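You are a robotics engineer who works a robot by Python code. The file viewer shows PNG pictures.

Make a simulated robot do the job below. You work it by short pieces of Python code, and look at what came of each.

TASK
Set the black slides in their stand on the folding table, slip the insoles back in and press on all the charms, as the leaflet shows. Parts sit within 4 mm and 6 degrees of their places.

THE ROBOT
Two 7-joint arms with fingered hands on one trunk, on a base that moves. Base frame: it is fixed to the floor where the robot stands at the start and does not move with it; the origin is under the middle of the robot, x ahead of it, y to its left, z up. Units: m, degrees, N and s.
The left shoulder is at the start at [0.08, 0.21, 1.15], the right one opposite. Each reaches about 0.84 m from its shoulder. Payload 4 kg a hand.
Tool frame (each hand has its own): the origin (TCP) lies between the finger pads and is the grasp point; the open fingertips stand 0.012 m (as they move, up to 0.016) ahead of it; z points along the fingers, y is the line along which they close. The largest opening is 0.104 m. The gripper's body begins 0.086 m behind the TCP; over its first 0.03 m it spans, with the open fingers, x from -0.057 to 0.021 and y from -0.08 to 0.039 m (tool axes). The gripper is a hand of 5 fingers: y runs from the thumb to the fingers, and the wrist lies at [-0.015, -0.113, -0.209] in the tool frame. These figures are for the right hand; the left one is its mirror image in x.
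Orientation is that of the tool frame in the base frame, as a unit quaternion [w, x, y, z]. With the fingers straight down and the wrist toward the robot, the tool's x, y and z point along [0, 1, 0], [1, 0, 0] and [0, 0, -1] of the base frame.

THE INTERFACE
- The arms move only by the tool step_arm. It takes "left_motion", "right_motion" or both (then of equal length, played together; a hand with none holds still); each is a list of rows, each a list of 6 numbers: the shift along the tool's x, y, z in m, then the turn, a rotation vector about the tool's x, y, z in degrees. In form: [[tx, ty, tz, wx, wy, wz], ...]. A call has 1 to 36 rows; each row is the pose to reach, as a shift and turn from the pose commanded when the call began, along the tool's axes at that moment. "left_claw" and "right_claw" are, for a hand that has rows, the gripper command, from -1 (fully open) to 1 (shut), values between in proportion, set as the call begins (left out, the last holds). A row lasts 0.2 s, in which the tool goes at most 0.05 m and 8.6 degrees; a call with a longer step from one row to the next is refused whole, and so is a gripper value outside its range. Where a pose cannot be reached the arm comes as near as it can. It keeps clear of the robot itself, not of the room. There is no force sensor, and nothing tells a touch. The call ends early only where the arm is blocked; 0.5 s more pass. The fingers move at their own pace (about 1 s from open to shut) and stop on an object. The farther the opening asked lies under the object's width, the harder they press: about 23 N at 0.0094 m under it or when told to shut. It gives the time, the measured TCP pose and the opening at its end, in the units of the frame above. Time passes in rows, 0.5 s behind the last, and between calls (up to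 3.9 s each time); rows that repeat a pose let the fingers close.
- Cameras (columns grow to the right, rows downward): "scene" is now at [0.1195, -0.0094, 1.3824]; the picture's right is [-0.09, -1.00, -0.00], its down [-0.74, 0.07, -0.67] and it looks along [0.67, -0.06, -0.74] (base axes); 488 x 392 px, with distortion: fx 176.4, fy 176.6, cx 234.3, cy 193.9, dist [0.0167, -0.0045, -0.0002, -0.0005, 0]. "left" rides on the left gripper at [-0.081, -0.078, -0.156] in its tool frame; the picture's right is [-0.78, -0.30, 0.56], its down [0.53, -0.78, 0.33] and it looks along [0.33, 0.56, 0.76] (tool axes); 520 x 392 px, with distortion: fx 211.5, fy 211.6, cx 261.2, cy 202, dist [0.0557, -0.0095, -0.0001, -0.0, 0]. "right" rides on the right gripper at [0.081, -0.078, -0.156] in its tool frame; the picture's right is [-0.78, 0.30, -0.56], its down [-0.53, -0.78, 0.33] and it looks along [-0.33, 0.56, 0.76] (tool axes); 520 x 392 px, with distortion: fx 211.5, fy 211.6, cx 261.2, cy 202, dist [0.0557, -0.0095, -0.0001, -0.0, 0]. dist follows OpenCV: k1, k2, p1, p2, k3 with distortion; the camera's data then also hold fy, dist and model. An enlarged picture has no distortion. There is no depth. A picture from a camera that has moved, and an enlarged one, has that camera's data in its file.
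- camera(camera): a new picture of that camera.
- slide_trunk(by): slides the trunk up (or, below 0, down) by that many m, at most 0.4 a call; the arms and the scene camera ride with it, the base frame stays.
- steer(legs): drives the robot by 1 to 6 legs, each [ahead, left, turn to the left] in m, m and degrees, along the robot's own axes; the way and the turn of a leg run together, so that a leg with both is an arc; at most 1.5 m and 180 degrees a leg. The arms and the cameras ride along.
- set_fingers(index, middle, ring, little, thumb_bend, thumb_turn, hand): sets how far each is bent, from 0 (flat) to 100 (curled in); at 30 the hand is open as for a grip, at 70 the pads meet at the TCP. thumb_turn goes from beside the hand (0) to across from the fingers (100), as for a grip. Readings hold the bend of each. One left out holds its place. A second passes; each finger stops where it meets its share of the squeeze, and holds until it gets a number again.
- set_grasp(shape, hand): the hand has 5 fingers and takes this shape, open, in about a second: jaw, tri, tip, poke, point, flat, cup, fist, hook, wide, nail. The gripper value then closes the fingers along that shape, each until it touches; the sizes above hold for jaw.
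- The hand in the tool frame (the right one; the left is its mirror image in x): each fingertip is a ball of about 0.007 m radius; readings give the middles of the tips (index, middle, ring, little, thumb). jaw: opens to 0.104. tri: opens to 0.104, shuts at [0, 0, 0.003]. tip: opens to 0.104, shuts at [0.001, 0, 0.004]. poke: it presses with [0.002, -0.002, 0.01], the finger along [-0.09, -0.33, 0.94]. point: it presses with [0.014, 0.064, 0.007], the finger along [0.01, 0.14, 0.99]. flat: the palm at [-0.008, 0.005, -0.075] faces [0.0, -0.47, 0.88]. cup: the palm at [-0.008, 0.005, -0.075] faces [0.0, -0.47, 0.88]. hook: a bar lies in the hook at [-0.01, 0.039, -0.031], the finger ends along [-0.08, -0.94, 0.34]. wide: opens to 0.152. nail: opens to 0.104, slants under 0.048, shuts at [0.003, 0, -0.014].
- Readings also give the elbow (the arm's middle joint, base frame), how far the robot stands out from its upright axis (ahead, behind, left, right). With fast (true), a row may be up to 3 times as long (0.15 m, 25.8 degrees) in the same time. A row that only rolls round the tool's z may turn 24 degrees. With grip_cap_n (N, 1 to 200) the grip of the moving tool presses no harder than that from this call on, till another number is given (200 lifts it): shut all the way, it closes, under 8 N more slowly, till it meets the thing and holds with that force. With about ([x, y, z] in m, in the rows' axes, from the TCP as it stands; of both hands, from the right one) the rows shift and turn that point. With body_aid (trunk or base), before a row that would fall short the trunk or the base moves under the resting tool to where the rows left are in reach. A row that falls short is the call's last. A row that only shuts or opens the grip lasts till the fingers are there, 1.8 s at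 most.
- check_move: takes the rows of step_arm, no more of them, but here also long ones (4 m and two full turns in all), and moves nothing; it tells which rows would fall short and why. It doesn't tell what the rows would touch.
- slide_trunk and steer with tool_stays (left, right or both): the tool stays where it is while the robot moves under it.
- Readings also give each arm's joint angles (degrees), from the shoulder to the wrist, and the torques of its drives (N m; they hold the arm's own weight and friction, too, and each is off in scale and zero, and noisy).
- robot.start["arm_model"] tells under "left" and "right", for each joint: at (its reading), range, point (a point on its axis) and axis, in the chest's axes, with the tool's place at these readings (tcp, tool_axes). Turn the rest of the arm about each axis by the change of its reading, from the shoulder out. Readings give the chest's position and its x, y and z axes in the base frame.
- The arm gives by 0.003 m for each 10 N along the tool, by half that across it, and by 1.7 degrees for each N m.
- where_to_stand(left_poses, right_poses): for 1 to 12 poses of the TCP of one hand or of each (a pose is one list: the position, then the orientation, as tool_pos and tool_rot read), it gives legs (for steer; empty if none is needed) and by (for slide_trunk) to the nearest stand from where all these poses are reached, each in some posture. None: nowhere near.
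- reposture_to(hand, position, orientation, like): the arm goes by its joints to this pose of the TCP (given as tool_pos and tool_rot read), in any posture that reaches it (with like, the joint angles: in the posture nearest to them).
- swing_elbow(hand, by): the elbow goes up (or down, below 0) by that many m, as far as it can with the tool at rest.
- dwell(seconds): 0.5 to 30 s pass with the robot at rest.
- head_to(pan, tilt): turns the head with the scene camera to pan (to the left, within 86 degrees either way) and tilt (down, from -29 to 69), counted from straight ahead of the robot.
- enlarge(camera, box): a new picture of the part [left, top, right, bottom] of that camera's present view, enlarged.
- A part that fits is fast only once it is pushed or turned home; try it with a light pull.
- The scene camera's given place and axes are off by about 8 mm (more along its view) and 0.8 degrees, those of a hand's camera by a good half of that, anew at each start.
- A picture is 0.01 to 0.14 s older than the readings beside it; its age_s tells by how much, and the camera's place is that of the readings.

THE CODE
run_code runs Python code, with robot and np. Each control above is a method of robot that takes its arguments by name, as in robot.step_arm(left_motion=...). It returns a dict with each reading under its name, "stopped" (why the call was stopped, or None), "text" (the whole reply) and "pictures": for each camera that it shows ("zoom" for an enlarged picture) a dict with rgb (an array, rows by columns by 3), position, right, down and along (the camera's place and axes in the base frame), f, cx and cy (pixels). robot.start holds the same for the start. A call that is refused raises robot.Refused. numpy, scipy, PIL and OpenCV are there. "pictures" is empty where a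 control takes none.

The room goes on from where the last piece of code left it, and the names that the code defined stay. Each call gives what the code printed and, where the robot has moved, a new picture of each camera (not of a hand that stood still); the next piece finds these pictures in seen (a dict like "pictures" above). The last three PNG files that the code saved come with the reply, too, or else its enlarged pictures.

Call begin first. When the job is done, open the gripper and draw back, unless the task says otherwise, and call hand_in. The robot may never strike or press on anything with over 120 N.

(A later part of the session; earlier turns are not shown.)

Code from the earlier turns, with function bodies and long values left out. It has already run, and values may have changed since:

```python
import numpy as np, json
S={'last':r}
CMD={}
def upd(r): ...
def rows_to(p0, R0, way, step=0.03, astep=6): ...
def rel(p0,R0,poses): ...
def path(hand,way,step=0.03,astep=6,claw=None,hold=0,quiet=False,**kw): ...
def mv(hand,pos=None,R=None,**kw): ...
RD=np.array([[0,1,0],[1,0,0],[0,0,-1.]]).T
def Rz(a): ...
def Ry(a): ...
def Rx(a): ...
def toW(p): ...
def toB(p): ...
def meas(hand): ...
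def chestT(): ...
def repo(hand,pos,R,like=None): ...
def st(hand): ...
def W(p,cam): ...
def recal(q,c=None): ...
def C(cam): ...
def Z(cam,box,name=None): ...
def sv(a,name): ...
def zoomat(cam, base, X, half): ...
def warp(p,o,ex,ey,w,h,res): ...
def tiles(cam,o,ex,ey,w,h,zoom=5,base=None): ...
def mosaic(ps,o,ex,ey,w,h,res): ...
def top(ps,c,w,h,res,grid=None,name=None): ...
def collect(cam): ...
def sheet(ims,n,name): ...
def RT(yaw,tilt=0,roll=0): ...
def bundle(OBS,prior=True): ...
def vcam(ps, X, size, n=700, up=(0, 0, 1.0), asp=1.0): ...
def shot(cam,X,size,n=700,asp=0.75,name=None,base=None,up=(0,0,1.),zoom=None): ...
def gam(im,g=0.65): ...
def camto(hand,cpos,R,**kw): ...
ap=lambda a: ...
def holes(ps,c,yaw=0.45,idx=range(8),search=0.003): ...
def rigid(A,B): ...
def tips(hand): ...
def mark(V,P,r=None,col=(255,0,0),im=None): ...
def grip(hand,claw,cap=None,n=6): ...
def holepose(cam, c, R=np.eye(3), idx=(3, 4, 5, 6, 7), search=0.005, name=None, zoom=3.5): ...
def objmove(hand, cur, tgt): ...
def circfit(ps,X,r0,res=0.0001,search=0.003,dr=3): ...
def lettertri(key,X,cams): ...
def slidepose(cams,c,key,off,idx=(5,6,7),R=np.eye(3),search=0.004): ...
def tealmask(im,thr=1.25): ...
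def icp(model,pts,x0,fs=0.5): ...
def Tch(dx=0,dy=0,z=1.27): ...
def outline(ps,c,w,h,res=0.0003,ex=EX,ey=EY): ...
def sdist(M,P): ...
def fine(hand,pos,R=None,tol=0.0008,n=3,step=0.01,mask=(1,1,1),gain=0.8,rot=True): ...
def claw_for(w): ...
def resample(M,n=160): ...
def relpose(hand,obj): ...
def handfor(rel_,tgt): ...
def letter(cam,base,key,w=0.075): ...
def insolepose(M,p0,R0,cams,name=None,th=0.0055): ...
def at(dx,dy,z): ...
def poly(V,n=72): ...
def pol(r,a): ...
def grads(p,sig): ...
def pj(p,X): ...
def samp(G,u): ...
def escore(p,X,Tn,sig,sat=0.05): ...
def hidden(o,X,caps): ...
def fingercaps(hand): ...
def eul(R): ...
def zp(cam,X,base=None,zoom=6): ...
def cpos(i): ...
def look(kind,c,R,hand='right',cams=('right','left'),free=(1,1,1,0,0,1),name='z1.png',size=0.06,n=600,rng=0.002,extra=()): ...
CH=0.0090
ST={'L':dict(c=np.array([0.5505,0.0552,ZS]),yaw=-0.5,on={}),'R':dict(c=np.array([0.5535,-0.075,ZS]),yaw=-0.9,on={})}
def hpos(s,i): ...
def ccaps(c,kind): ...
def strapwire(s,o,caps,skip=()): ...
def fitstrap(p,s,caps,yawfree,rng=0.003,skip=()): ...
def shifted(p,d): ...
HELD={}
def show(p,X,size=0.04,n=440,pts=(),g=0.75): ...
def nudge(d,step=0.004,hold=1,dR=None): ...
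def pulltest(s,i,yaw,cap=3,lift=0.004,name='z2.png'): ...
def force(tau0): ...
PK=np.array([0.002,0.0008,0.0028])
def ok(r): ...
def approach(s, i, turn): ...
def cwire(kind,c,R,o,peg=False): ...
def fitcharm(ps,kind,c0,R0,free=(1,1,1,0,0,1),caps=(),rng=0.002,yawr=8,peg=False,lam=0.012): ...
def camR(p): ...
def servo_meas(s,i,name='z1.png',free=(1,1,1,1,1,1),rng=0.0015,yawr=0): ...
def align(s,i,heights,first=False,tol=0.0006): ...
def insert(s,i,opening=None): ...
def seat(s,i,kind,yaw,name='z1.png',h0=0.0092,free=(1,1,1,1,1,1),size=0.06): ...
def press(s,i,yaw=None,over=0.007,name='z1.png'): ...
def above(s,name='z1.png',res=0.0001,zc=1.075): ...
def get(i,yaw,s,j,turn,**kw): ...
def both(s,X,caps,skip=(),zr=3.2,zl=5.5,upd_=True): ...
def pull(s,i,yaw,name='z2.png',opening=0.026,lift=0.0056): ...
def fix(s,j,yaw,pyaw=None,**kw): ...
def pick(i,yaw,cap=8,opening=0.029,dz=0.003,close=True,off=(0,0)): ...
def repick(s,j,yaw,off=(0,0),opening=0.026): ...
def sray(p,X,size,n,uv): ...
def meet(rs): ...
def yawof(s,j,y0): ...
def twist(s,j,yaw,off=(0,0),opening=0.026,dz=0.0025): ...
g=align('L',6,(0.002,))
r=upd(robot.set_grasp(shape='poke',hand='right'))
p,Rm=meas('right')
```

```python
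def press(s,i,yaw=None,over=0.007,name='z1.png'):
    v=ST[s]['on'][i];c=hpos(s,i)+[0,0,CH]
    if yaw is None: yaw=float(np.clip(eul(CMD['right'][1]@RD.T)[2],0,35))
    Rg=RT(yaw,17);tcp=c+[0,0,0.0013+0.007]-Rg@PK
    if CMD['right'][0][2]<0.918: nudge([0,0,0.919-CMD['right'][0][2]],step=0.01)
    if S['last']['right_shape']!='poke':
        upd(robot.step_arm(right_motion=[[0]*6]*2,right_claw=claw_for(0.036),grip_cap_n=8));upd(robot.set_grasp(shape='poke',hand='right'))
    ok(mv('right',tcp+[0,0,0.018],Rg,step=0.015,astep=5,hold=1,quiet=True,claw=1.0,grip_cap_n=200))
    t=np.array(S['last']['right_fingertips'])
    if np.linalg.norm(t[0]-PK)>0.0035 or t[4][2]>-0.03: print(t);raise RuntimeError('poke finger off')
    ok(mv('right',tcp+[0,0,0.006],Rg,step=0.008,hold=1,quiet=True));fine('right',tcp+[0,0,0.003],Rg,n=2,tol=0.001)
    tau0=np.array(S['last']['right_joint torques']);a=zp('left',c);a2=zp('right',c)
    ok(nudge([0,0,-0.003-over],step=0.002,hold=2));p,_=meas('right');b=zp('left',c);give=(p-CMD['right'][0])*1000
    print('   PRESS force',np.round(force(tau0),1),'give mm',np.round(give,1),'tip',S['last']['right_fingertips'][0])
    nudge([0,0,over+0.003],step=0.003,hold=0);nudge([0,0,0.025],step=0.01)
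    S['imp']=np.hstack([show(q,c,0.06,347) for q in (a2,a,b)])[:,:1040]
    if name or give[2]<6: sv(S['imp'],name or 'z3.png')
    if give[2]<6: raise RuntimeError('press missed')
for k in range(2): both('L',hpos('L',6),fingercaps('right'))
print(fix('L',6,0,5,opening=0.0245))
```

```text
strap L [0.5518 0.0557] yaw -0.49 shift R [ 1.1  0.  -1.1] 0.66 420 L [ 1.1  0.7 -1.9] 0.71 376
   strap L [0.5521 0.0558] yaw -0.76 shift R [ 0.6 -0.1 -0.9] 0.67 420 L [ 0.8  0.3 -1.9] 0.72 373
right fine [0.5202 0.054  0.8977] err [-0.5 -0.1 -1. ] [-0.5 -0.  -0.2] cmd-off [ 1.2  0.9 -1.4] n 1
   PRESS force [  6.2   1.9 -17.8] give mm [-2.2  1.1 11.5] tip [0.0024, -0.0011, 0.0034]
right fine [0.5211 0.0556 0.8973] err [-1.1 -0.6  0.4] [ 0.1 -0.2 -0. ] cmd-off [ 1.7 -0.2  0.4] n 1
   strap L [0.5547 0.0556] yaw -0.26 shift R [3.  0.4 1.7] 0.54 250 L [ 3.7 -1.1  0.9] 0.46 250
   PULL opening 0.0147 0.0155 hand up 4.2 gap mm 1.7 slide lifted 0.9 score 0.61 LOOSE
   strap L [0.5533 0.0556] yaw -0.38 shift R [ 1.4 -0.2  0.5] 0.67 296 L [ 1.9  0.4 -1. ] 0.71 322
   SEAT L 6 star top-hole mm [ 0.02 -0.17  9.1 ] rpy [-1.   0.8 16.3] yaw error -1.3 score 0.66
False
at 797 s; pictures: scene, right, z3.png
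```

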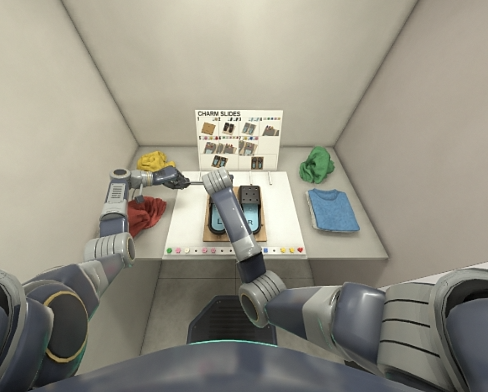

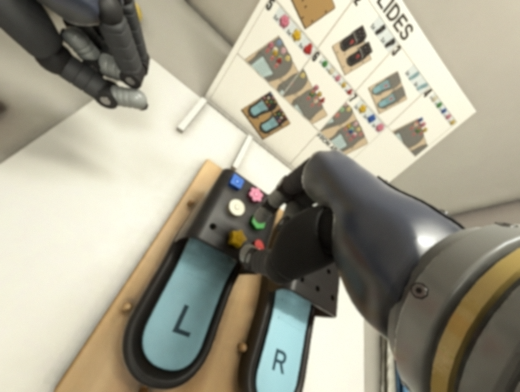

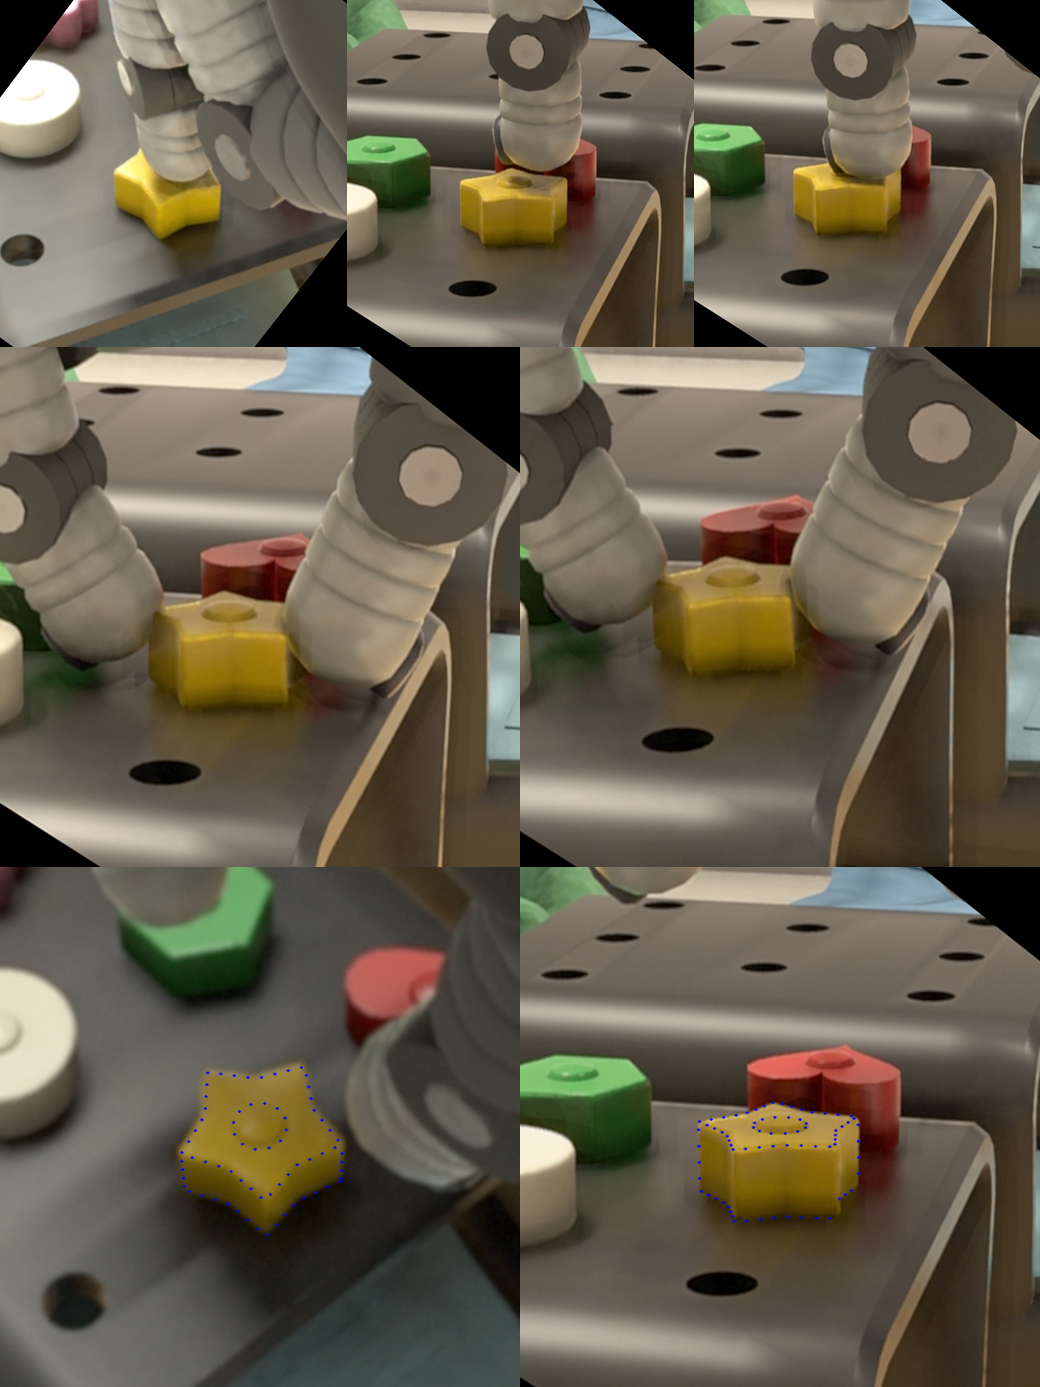

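```python
print(get(1,60,'L',5,-30))
```

```text
right fine [0.3321 0.2116 0.8302] err [1.8 1.9 0.4] [ 0.1 -0.   0.2] cmd-off [ 2.2  1.7 -0.5] n 0
   seen [0.3312 0.2113 0.8098] [0.  0.  0.2] 0.42
right fine [0.3294 0.21   0.8155] err [-1.4 -0.5 -0.3] [ 0.1 -0.   0.2] cmd-off [ 0.4 -0.2 -0.9] n 0
right fine [0.3312 0.2098 0.8136] err [ 0.4 -0.7  0.8] [0.1 0.2 0.3] cmd-off [ 2.   0.6 -3. ] n 2
   at grip: in tool mm [-0.4  0.2  3.8] [0.  0.  0.9] 0.40
   picked flower opening 0.0 in tool [ 0.9 -2.6  2.5] [  0.    0.  -12.6] 0.35
Traceback (most recent call last):
  File "code112", line 1, in <module>
    print(get(1,60,'L',5,-30))
          ~~~^^^^^^^^^^^^^^^^
  File "code79", line 4, in get
    HELD.clear();pick(i,yaw,**kw);im=np.array(Image.open('z1.png'));sv(im,'z0.png')
                 ~~~~^^^^^^^^^^^^
  File "code88", line 26, in pick
    if v<0.38: raise RuntimeError('unsure of the hold')
               ^^^^^^^^^^^^^^^^^^^^^^^^^^^^^^^^^^^^^^^^
RuntimeError: unsure of the hold
at 811 s; pictures: scene, right, z1.png
```

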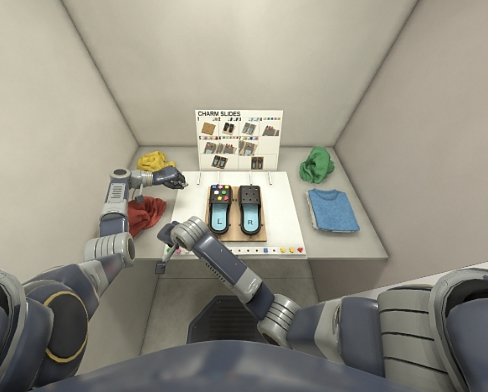

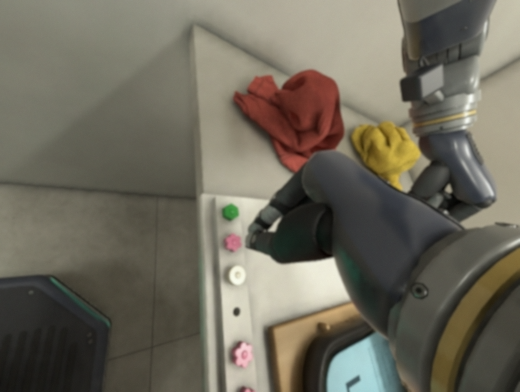

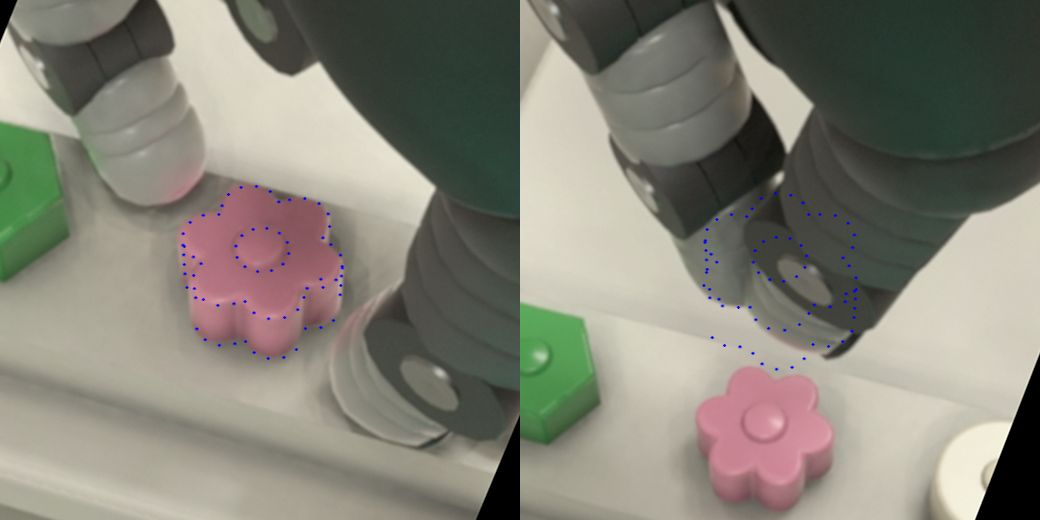

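```python
upd(robot.step_arm(right_motion=[[0]*6]*2,right_claw=claw_for(0.029),grip_cap_n=8))
for i in (0,1,2):
    for yaw in (0,10,20,30):
        c=cpos(i);Rg=RT(yaw+.45)
        t=robot.check_move(right_motion=rel(*CMD['right'],rows_to(*CMD['right'],[(c+[0,0,0.05],Rg),(c+[0,0,0.003],Rg)],0.04,8)))['text']
        print(i,yaw,t.split('\n')[0][:420])
st('right')
```

```text
0 0 right hand would fall short: row 8, 9, 10 (row 8: the arm would meet the other arm; short by 0.005 m and 8.0 degrees; the last pose is in reach with the trunk moved by 0.05 m; with body_aid the robot looks for a place from which the rows are in reach)
0 10 every row is in reach
0 20 every row is in reach
0 30 every row is in reach
1 0 every row is in reach
1 10 every row is in reach
1 20 every row is in reach
1 30 every row is in reach
2 0 every row is in reach
2 10 every row is in reach
2 20 every row is in reach
2 30 every row is in reach
right t 814.1 pos [0.3303 0.21   0.8578] err mm [-2.5 -1.1  1. ] rot err [-0.1  0.1  0.4] open 0.0296 q [-70.4, 21.9, 19.2, 81.8, -0.7, -66.3, -10.5] elbow [ 0.1  -0.12  0.99] stopped None
at 814 s; pictures: scene, right
```

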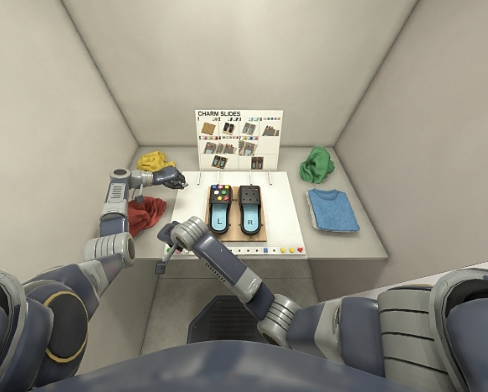

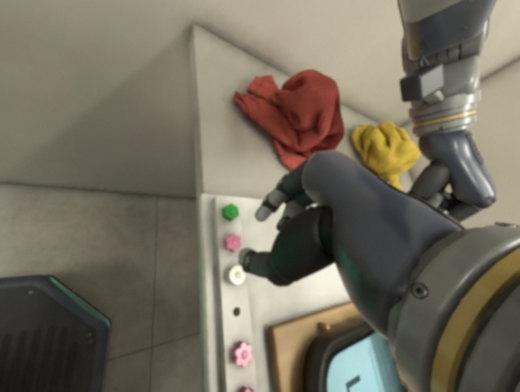

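```python
print(get(1,0,'L',5,30))
```

```text
right fine [0.3298 0.2095 0.83  ] err [-0.5 -0.2  0.2] [-0.1  0.1  0. ] cmd-off [2.  1.6 0.2] n 0
   seen [0.3314 0.2096 0.8098] [0.  0.  5.1] 0.41
right fine [0.3304 0.2093 0.8169] err [-0.5 -0.3  1.1] [-0.1  0.1  0. ] cmd-off [2.5 1.7 0. ] n 0
right fine [0.3307 0.2102 0.8133] err [-0.2  0.5  0.5] [ 0.2 -0.1  0. ] cmd-off [ 2.5  1.8 -0.5] n 2
   at grip: in tool mm [-2.9 -0.6  3.5] [0.  0.  4.5] 0.42
   picked flower opening 0.0157 in tool [-1.1  0.6  2.5] [ 0.   0.  18.4] 0.03
Traceback (most recent call last):
  File "code114", line 1, in <module>
    print(get(1,0,'L',5,30))
          ~~~^^^^^^^^^^^^^^
  File "code79", line 4, in get
    HELD.clear();pick(i,yaw,**kw);im=np.array(Image.open('z1.png'));sv(im,'z0.png')
                 ~~~~^^^^^^^^^^^^
  File "code88", line 26, in pick
    if v<0.38: raise RuntimeError('unsure of the hold')
               ^^^^^^^^^^^^^^^^^^^^^^^^^^^^^^^^^^^^^^^^
RuntimeError: unsure of the hold
at 828 s; pictures: scene, right, z1.png
```

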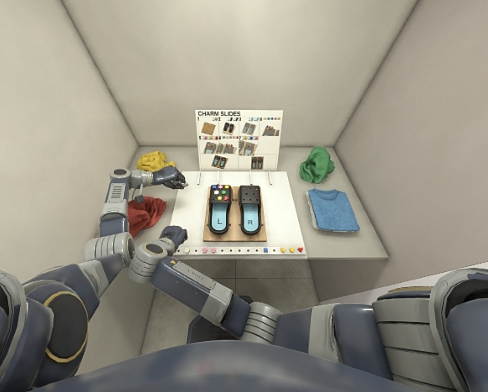

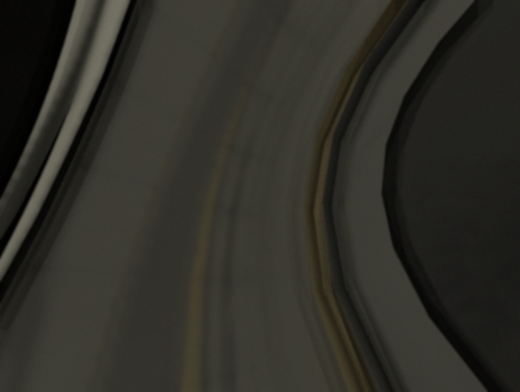

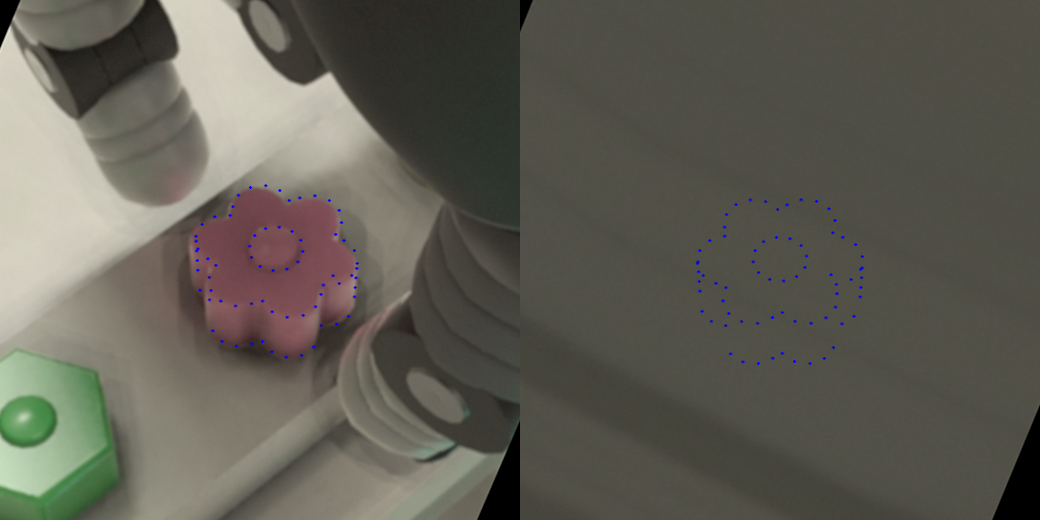

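```python
st('right');st('left')
ok(nudge([0,-0.06,0],step=0.012));st('right');st('left')
p,Rm=meas('right');a=zp('right',p,zoom=5)
c2,R2,v=max([fitcharm([a],'flower',p+Rm@[0.0,-0.0007,0.0025],Rz(w),(1,1,0,0,0,1),fingercaps('right'),0.003,yawr=0) for w in (-12,0,12)],key=lambda x:x[2])
HELD.clear();HELD.update(kind='flower',p=Rm.T@(c2-p),R=Rm.T@R2,i=1)
print(S['last']['right_opening'],np.round(HELD['p']*1000,1),eul(R2),v)
sv(show(a,c2,0.06,520,[(cwire('flower',c2,R2,a['position'])[0][::2],(0,0,255))]),'z1.png')
```

```text
right t 827.5 pos [0.3307 0.2094 0.8591] err mm [-2.7 -0.7 -0.2] rot err [-0.2  0.3  0. ] open 0.0157 q [-83.4, 31.2, 19.8, 69.8, -43.5, -82.6, 63.6] elbow [ 0.09 -0.07  1.  ] stopped None
left t 827.5 pos [0.5987 0.215  0.8763] err mm [-1.3  0.   1.3] rot err [-0.1  0.2 -0.2] open 0.0 q [27.9, 43.5, -11.9, 35.2, 78.5, -82.3, -99.8] elbow [0.24 0.3  1.04] stopped None
right t 828.9 pos [0.3305 0.148  0.8601] err mm [-2.8 -2.   0.8] rot err [-0.2  0.3  0. ] open 0.0157 q [-83.6, 20.5, 20.7, 84.1, -39.7, -84.8, 59.6] elbow [ 0.08 -0.12  0.98] stopped None
left t 828.9 pos [0.5987 0.2147 0.8764] err mm [-1.3 -0.3  1.4] rot err [-0.1  0.2 -0.2] open 0.0 q [27.9, 43.5, -11.9, 35.1, 78.5, -82.3, -99.8] elbow [0.24 0.3  1.04] stopped None
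0.0157 [-1.7 -0.8  2.5] [0.  0.  1.5] 0.46866044730787576
at 829 s; pictures: scene, right, z1.png
```

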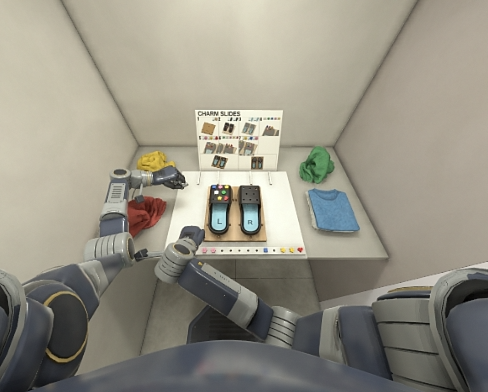

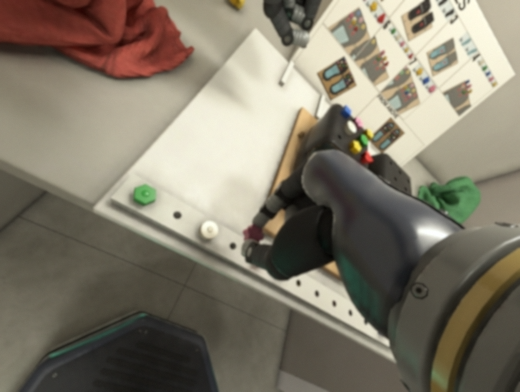

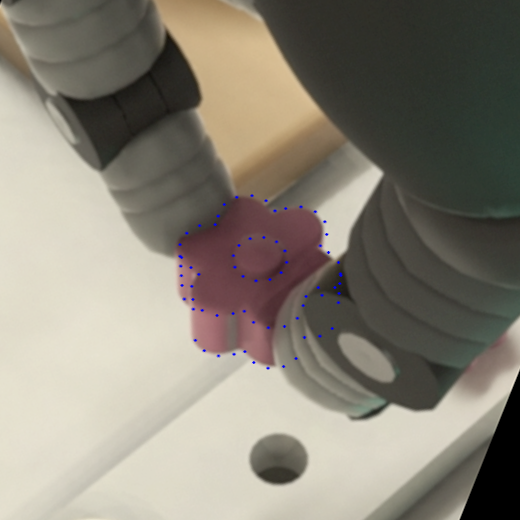

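```python
print(approach('L',5,30))
```

```text
strap L [0.5533 0.0556] yaw -0.31 shift R [0.7 0.2 1.2] 0.31 348 L [ 1.6  0.8 -0.8] 0.63 418
   held flower tip-hole mm [-6.1  0.4 17.5] rpy [ 0.9  1.9 29.8] score 0.48 in cam [ -5.3  29.5 193. ]
   strap L [0.5533 0.0556] yaw -0.20 shift R [1.3 0.5 1.4] 0.28 382 L [ 1.6  1.  -0.8] 0.63 260
   held flower tip-hole mm [-0.1  0.4  4.2] rpy [ 2.4  0.9 31.8] score 0.52 in cam [ -5.4  29.3 192.9]
   strap L [0.5533 0.0556] yaw -0.20 shift R [ 0.9 -0.4  0.4] 0.27 389 L [ 1.6  1.1 -0.7] 0.66 253
   held flower tip-hole mm [0.1 0.1 2.4] rpy [ 1.8  0.7 31.2] score 0.51 in cam [ -5.6  29.1 192.3]
True
at 834 s; pictures: scene, right, z1.png
```

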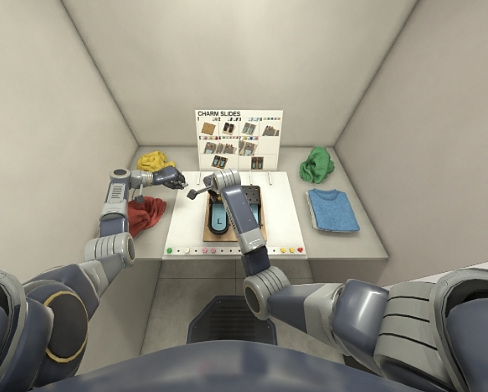

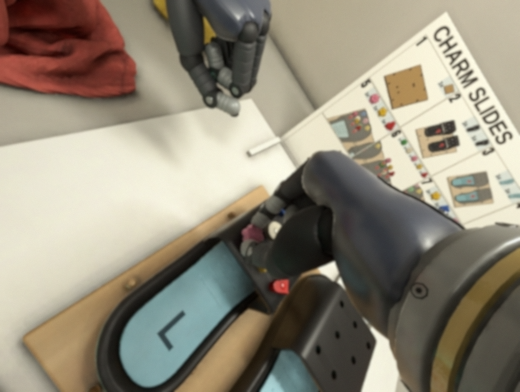

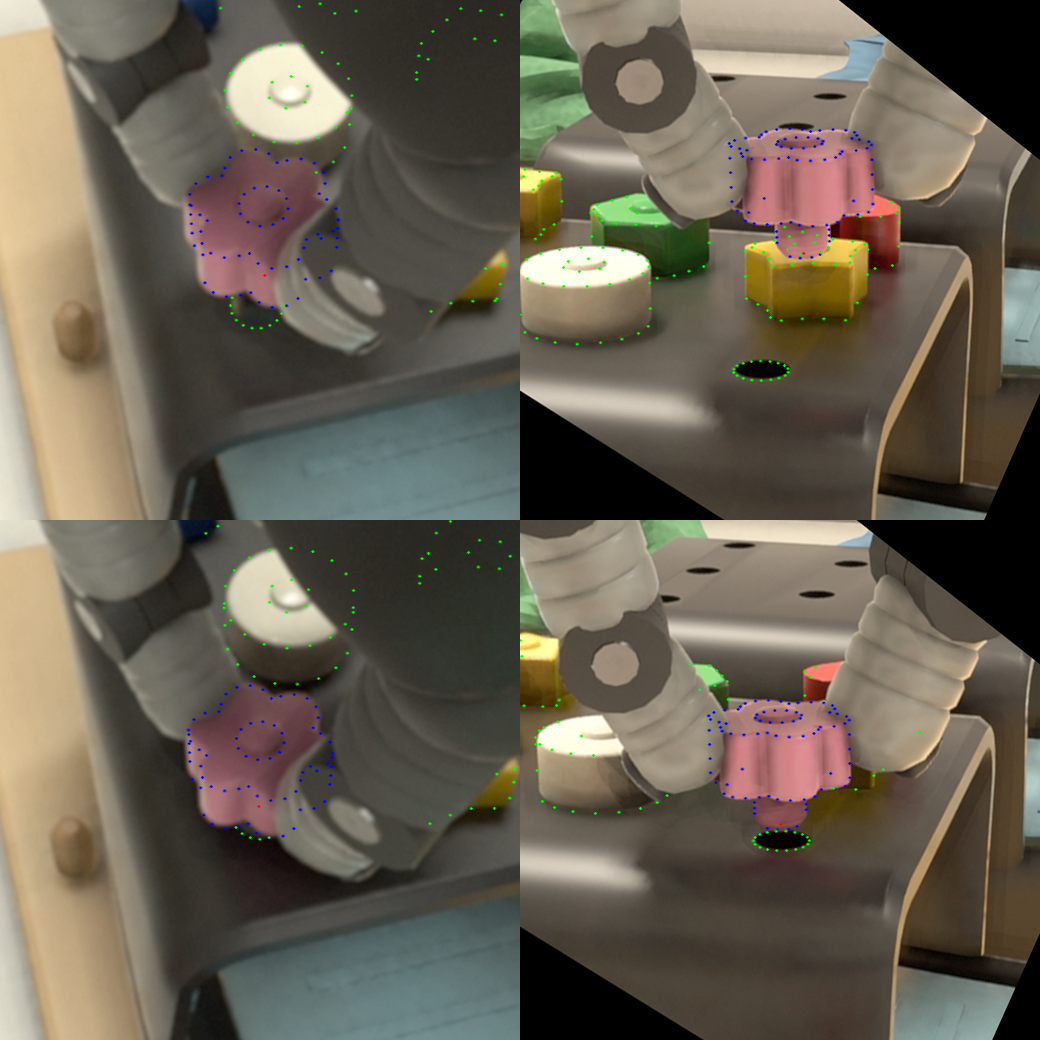

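```python
print(insert('L',5))
```

```text
strap L [0.5533 0.0556] yaw -0.05 shift R [1.7 1.1 1.1] 0.21 388 L [ 1.5  1.  -0.7] 0.67 217
   held flower tip-hole mm [ 0.1 -0.  -4.7] rpy [ 2.1  1.1 31.3] score 0.47 in cam [ -5.5  28.9 192. ]
   strap L [0.5533 0.0556] yaw 0.02 shift R [ 1.   0.2 -0.3] 0.41 334 L [ 1.8  0.6 -0.9] 0.70 378
   SEAT L 5 flower top-hole mm [-0.08 -0.34  8.93] rpy [-1.3 -0.2 32.1] yaw error 2.1 score 0.62
True
at 839 s; pictures: scene, right, z2.png, z1.png
```

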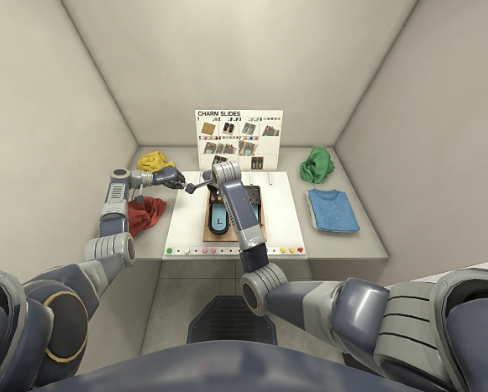

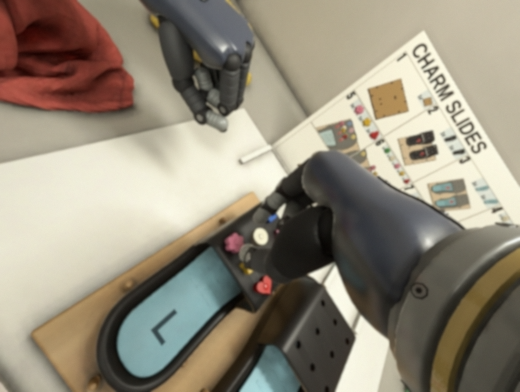

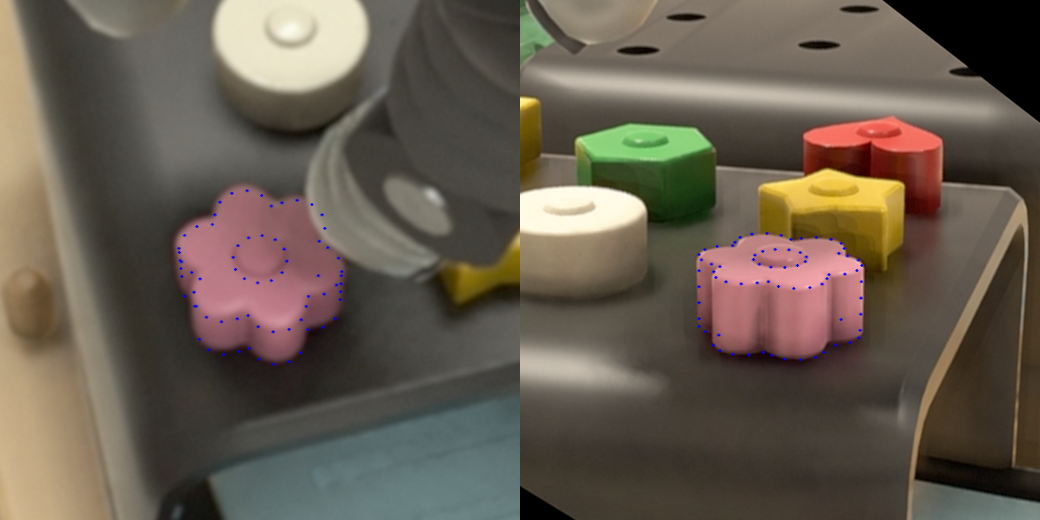

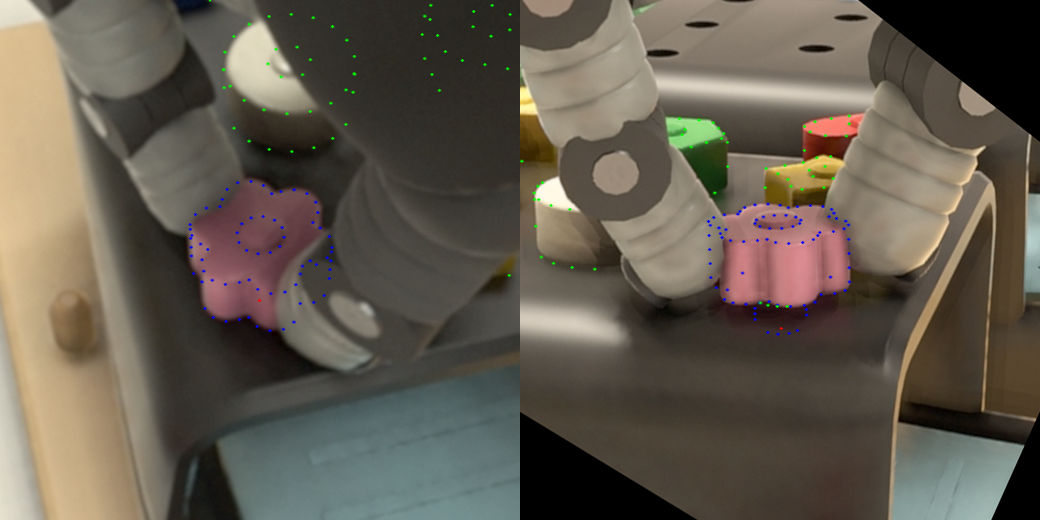

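```python
above('L')
```

```text
strap [0.5546 0.0553 0.876 ] yaw -0.00 [ 1.2645 -0.3188 -0.1442] 0.7609484426069866
   0 square off mm [-0.1 -0.1] yaw error 0.7 0.80
   1 flower off mm [-0.1 -0.1] yaw error 1.4 0.74
   2 star off mm [-0.2 -0.1] yaw error 0.2 0.78
   3 disc off mm [-0.3 -0.2] yaw error 0.0 0.81
   4 hex off mm [-0.5 -0.1] yaw error 1.4 0.73
   5 flower off mm [-0.2 -0.6] yaw error 0.5 0.68
   6 star off mm [ 0.2 -0.3] yaw error 0.6 0.78
   7 heart off mm [0.  0.2] yaw error -3.6 0.69
at 841 s; pictures: scene, right, z1.png
```

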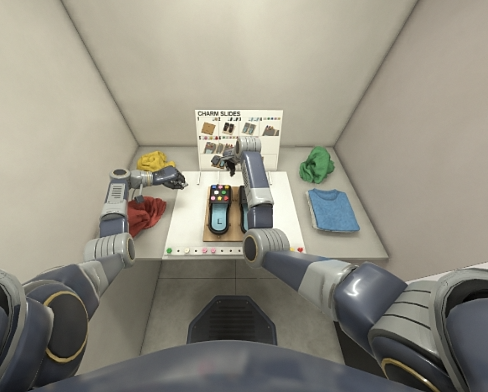

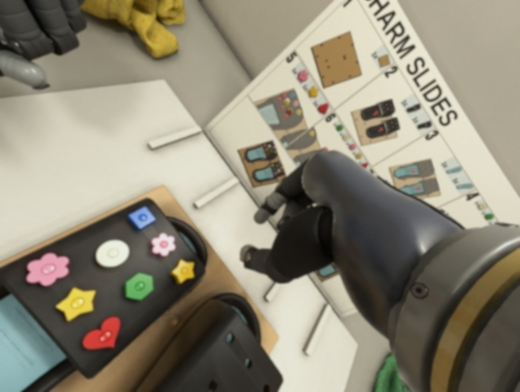

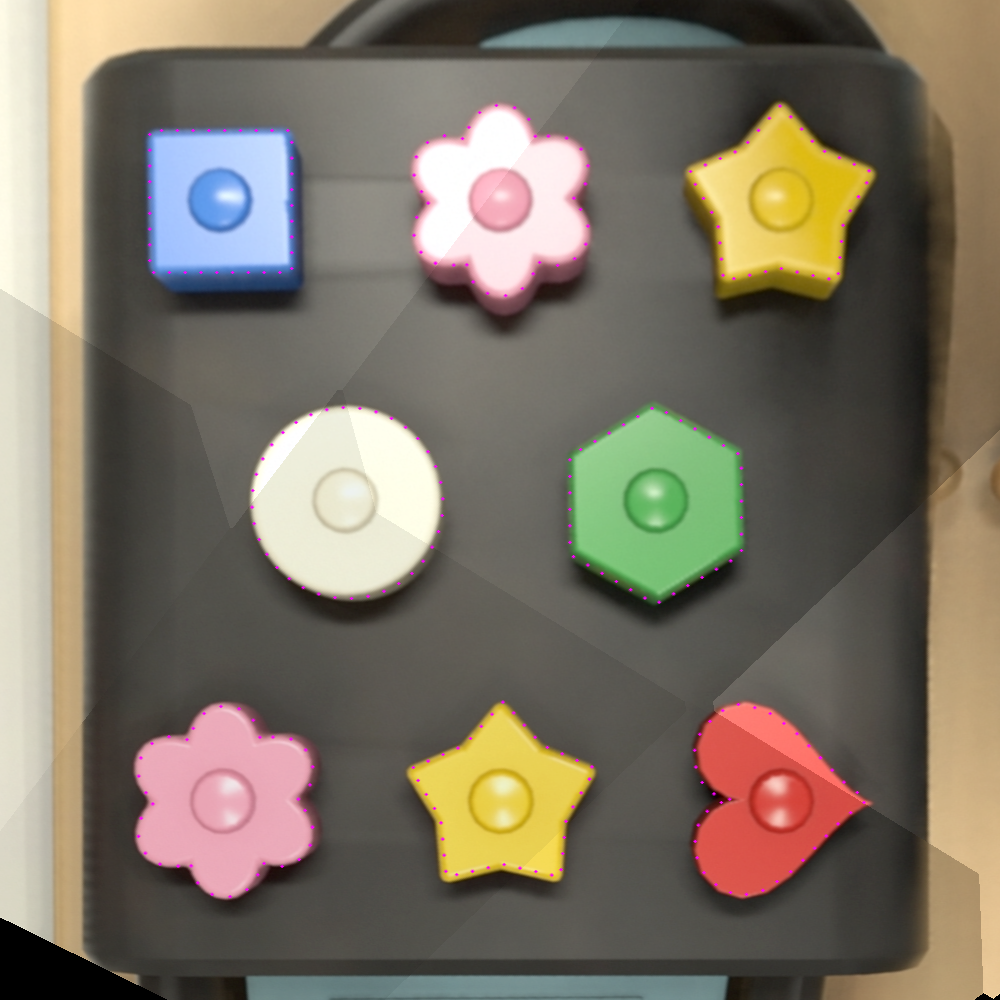

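```python
ST['L']['on'][7]['yaw']=88.7
mv('right',np.r_[CMD['right'][0][:2],0.94],quiet=True)
mv('right',hpos('L',5)+[0,0,0.06],RT(15),quiet=True)
print(fix('L',5,30,10,opening=0.026))
```

```text
right fine [0.5241 0.0815 0.8983] err [ 0.7  0.5 -0.4] [ 0.  -0.  -0.2] cmd-off [ 1.5  0.2 -1.2] n 1
   PRESS force [  3.5   2.4 -14.2] give mm [-3.2  0.7 10.2] tip [0.0018, 0.0002, 0.0023]
right fine [0.5255 0.0828 0.897 ] err [ 0.9 -0.5  0.1] [-0.1  0.1  0.1] cmd-off [ 2.6  1.2 -0.8] n 1
   strap L [0.5546 0.0553] yaw -0.15 shift R [ 0.3 -1.4  0.3] 0.21 379 L [ 0.7 -1.3  1.2] 0.57 211
   PULL opening 0.0102 0.0102 hand up 3.9 gap mm 1.4 slide lifted 1.2 score 0.43 LOOSE
   strap L [0.5546 0.0553] yaw -0.01 shift R [ 0.2  1.1 -1. ] 0.38 335 L [-0.2  2.5 -0.6] 0.67 385
   SEAT L 5 flower top-hole mm [0.32 0.54 9.24] rpy [-1.2  0.  31.6] yaw error 1.6 score 0.64
False
at 869 s; pictures: scene, right, z3.png
```

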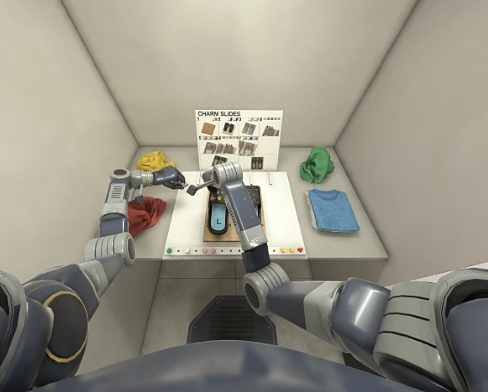

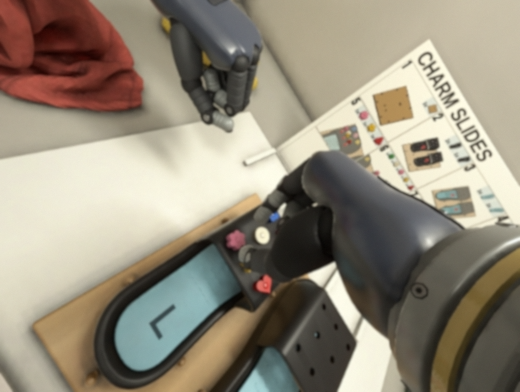

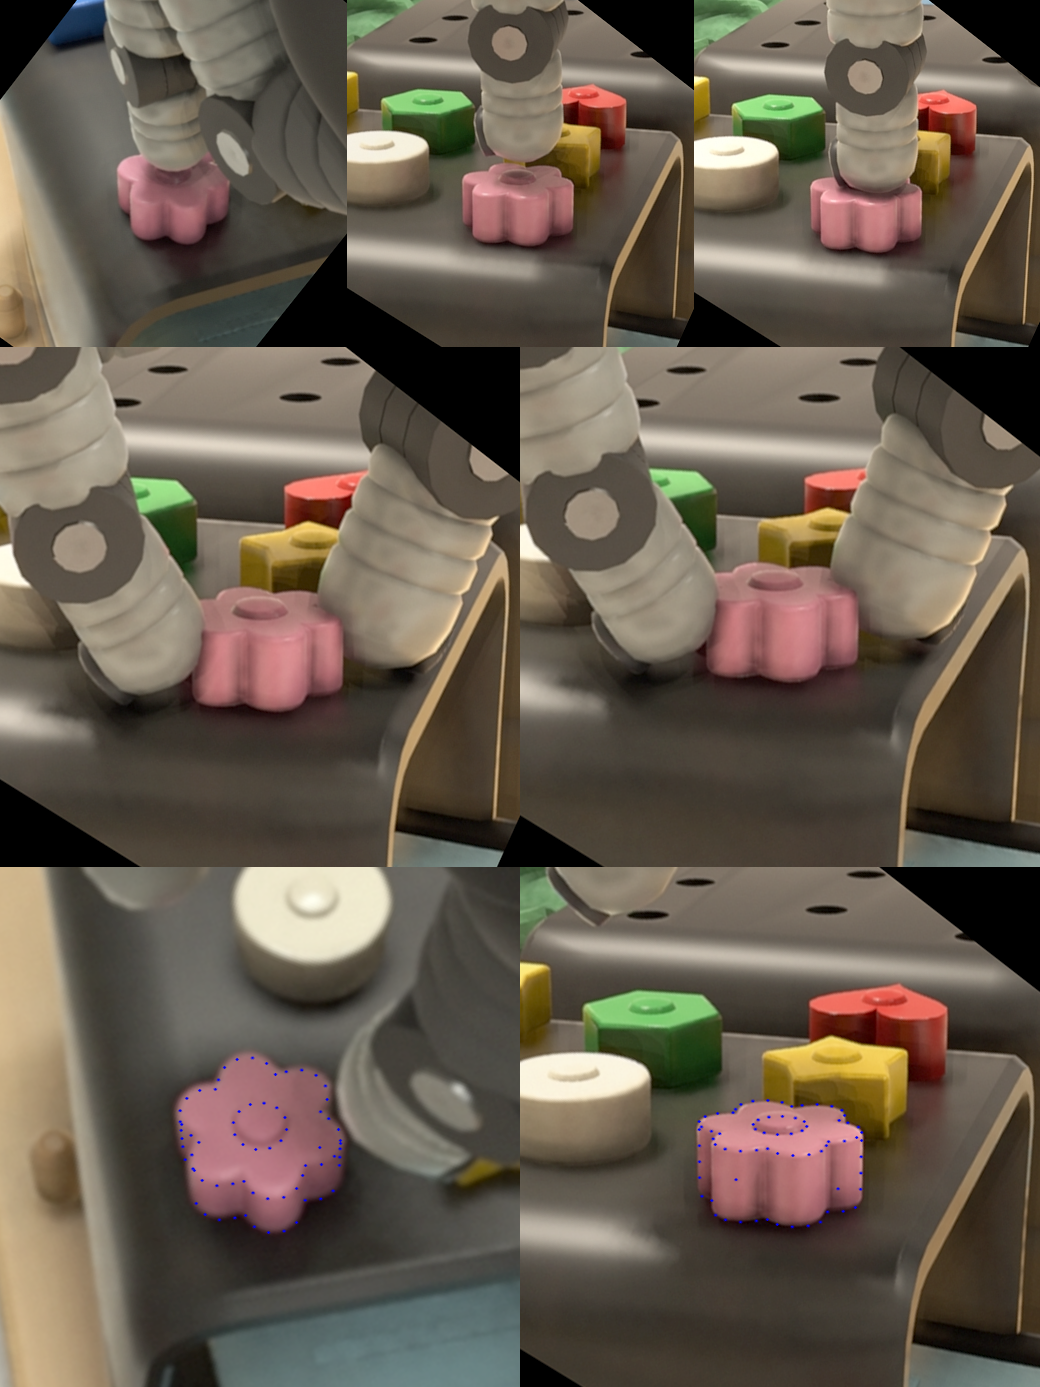

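```python
mv('right',np.r_[0.50,-0.03,0.94],RT(10),quiet=True)
RO=RT(-65,32)
for P in ([0.61,0.17,0.90],[0.61,0.22,1.05],[0.62,0.24,1.15],[0.60,0.26,1.22]):
    t=robot.check_move(left_motion=rel(*CMD['left'],rows_to(*CMD['left'],[(np.array(P),RO)],0.04,8)))['text'];print(P,t.split('\n')[0][:300])
ok(mv('left',np.array([0.61,0.23,1.15]),RO,step=0.03,quiet=True));st('left');print(S['last']['left_elbow'],S['last'].get('chest_pos'))
print([k for k in S['last'].keys()])
```

```text
[0.61, 0.17, 0.9] every row is in reach
[0.61, 0.22, 1.05] every row is in reach
[0.62, 0.24, 1.15] every row is in reach
[0.6, 0.26, 1.22] every row is in reach
left t 872.4 pos [0.6099 0.2291 1.151 ] err mm [-0.1 -0.9  1. ] rot err [-0.1  0.2 -0.1] open 0.0 q [30.7, 61.2, -11.6, 59.2, 80.7, -95.5, -60.6] elbow [0.29 0.34 1.1 ] stopped None
[0.4724, 0.2898, 1.1008] None
['stopped', 'text', 'clock', 'left_tool_pos', 'left_tool_rot', 'left_opening', 'left_shape', 'left_bend', 'left_fingertips', 'left_joint angles', 'left_joint torques', 'left_elbow', 'right_tool_pos', 'right_tool_rot', 'right_opening', 'right_shape', 'right_bend', 'right_fingertips', 'right_joint angles', 'right_joint torques', 'right_elbow', "left joints allow a turn about the tool's z of", 'trunk travel left (down, up)', 'robot x, y, heading', 'stands out', 'chest position', 'chest axes', 'head pan, tilt', 'pictures']
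at 872 s; pictures: scene, right, left
```

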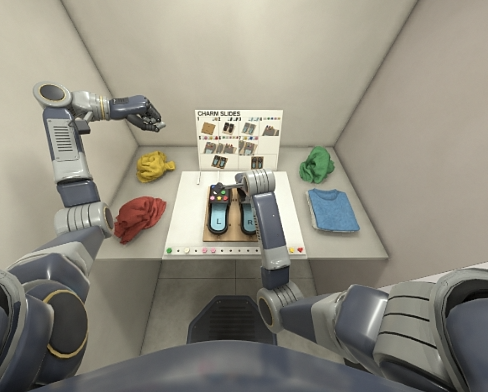

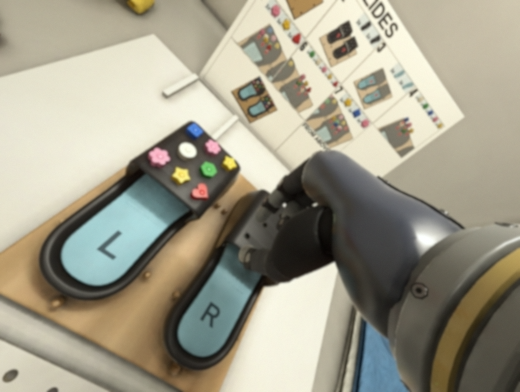

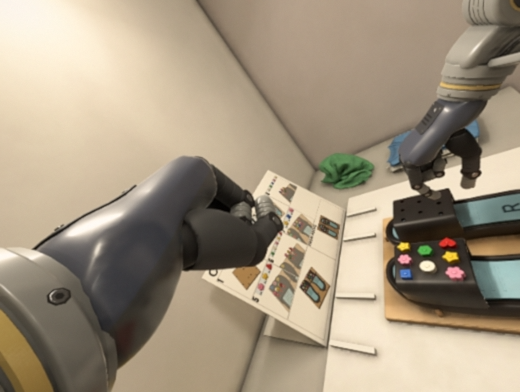

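```python
r=upd(robot.swing_elbow(hand='left',by=0.08));print(r['text'][:200]);st('left');print(r['stands out'])
for yaw in (0,10):
    c=cpos(0);Rg=RT(yaw+.45)
    t=robot.check_move(right_motion=rel(*CMD['right'],rows_to(*CMD['right'],[(np.array([0.42,0.1,0.92]),Rg),(c+[0,0,0.05],Rg),(c+[0,0,0.003],Rg)],0.04,8)))['text']
    print(yaw,t.split('\n')[0][:420])
```

```text
clock: 874.1
left_tool_pos: [0.801, 0.2231, 1.1506]
left_tool_rot: [0.265, 0.921, 0.275, 0.077]
left_opening: 0.0
left_shape: fist
left_bend: [100.0, 100.0, 100.0, 100.0, 85.0, 84.0]
left_fingertips: 
left t 874.1 pos [0.6099 0.2294 1.1506] err mm [-0.1 -0.6  0.6] rot err [-0.1  0.2 -0.1] open 0.0 q [51.2, 75.8, -63.5, 59.2, 125.5, -71.9, -66.3] elbow [0.24 0.45 1.19] stopped None
[0.658, 0.27, 0.518, 0.299]
0 every row is in reach
10 every row is in reach
at 874 s; pictures: scene
```

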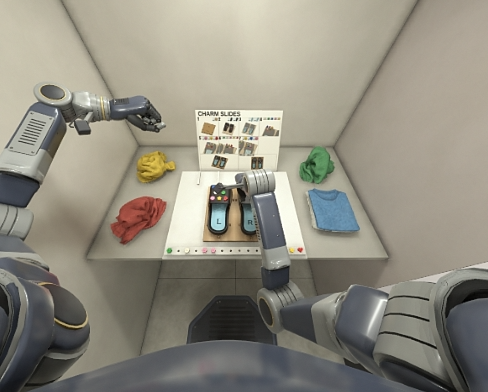

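```python
HELD.clear();pick(0,0)
ok(path('right',[(np.array([0.36,0.14,0.90]),CMD['right'][1]),(np.array([0.47,-0.03,0.93]),RT(-10))],step=0.025,hold=0,quiet=True));print(S['last']['right_opening'])
r=upd(robot.swing_elbow(hand='left',by=-0.085));st('left')
```

```text
right fine [0.3301 0.2451 0.8308] err [0.1 1.4 1. ] [ 0.2 -0.1  0.3] cmd-off [ 3.3  1.9 -0.6] n 0
   seen [0.331  0.2433 0.8098] [0.  0.  0.9] 0.62
right fine [0.3306 0.243  0.8149] err [ 0.1 -0.5 -0.9] [ 0.2 -0.  -0.2] cmd-off [ 3.1  0.5 -1.6] n 0
right fine [0.3298 0.2437 0.8123] err [-0.7  0.2 -0.5] [0.2 0.1 0.3] cmd-off [ 3.1  0.6 -1. ] n 2
   at grip: in tool mm [-0.6  0.7  2.5] [0. 0. 2.] 0.57
   picked hex opening 0.012 in tool [1.  0.2 2.5] [0.  0.  0.6] 0.67
0.0108
left t 890.7 pos [0.6092 0.2291 1.1508] err mm [-0.8 -0.9  0.8] rot err [-0.4  0.2 -0.3] open 0.0 q [30.9, 61.1, -12.1, 59.2, 81.2, -95.3, -60.7] elbow [0.29 0.34 1.11] stopped None
at 891 s; pictures: scene, right, z1.png
```

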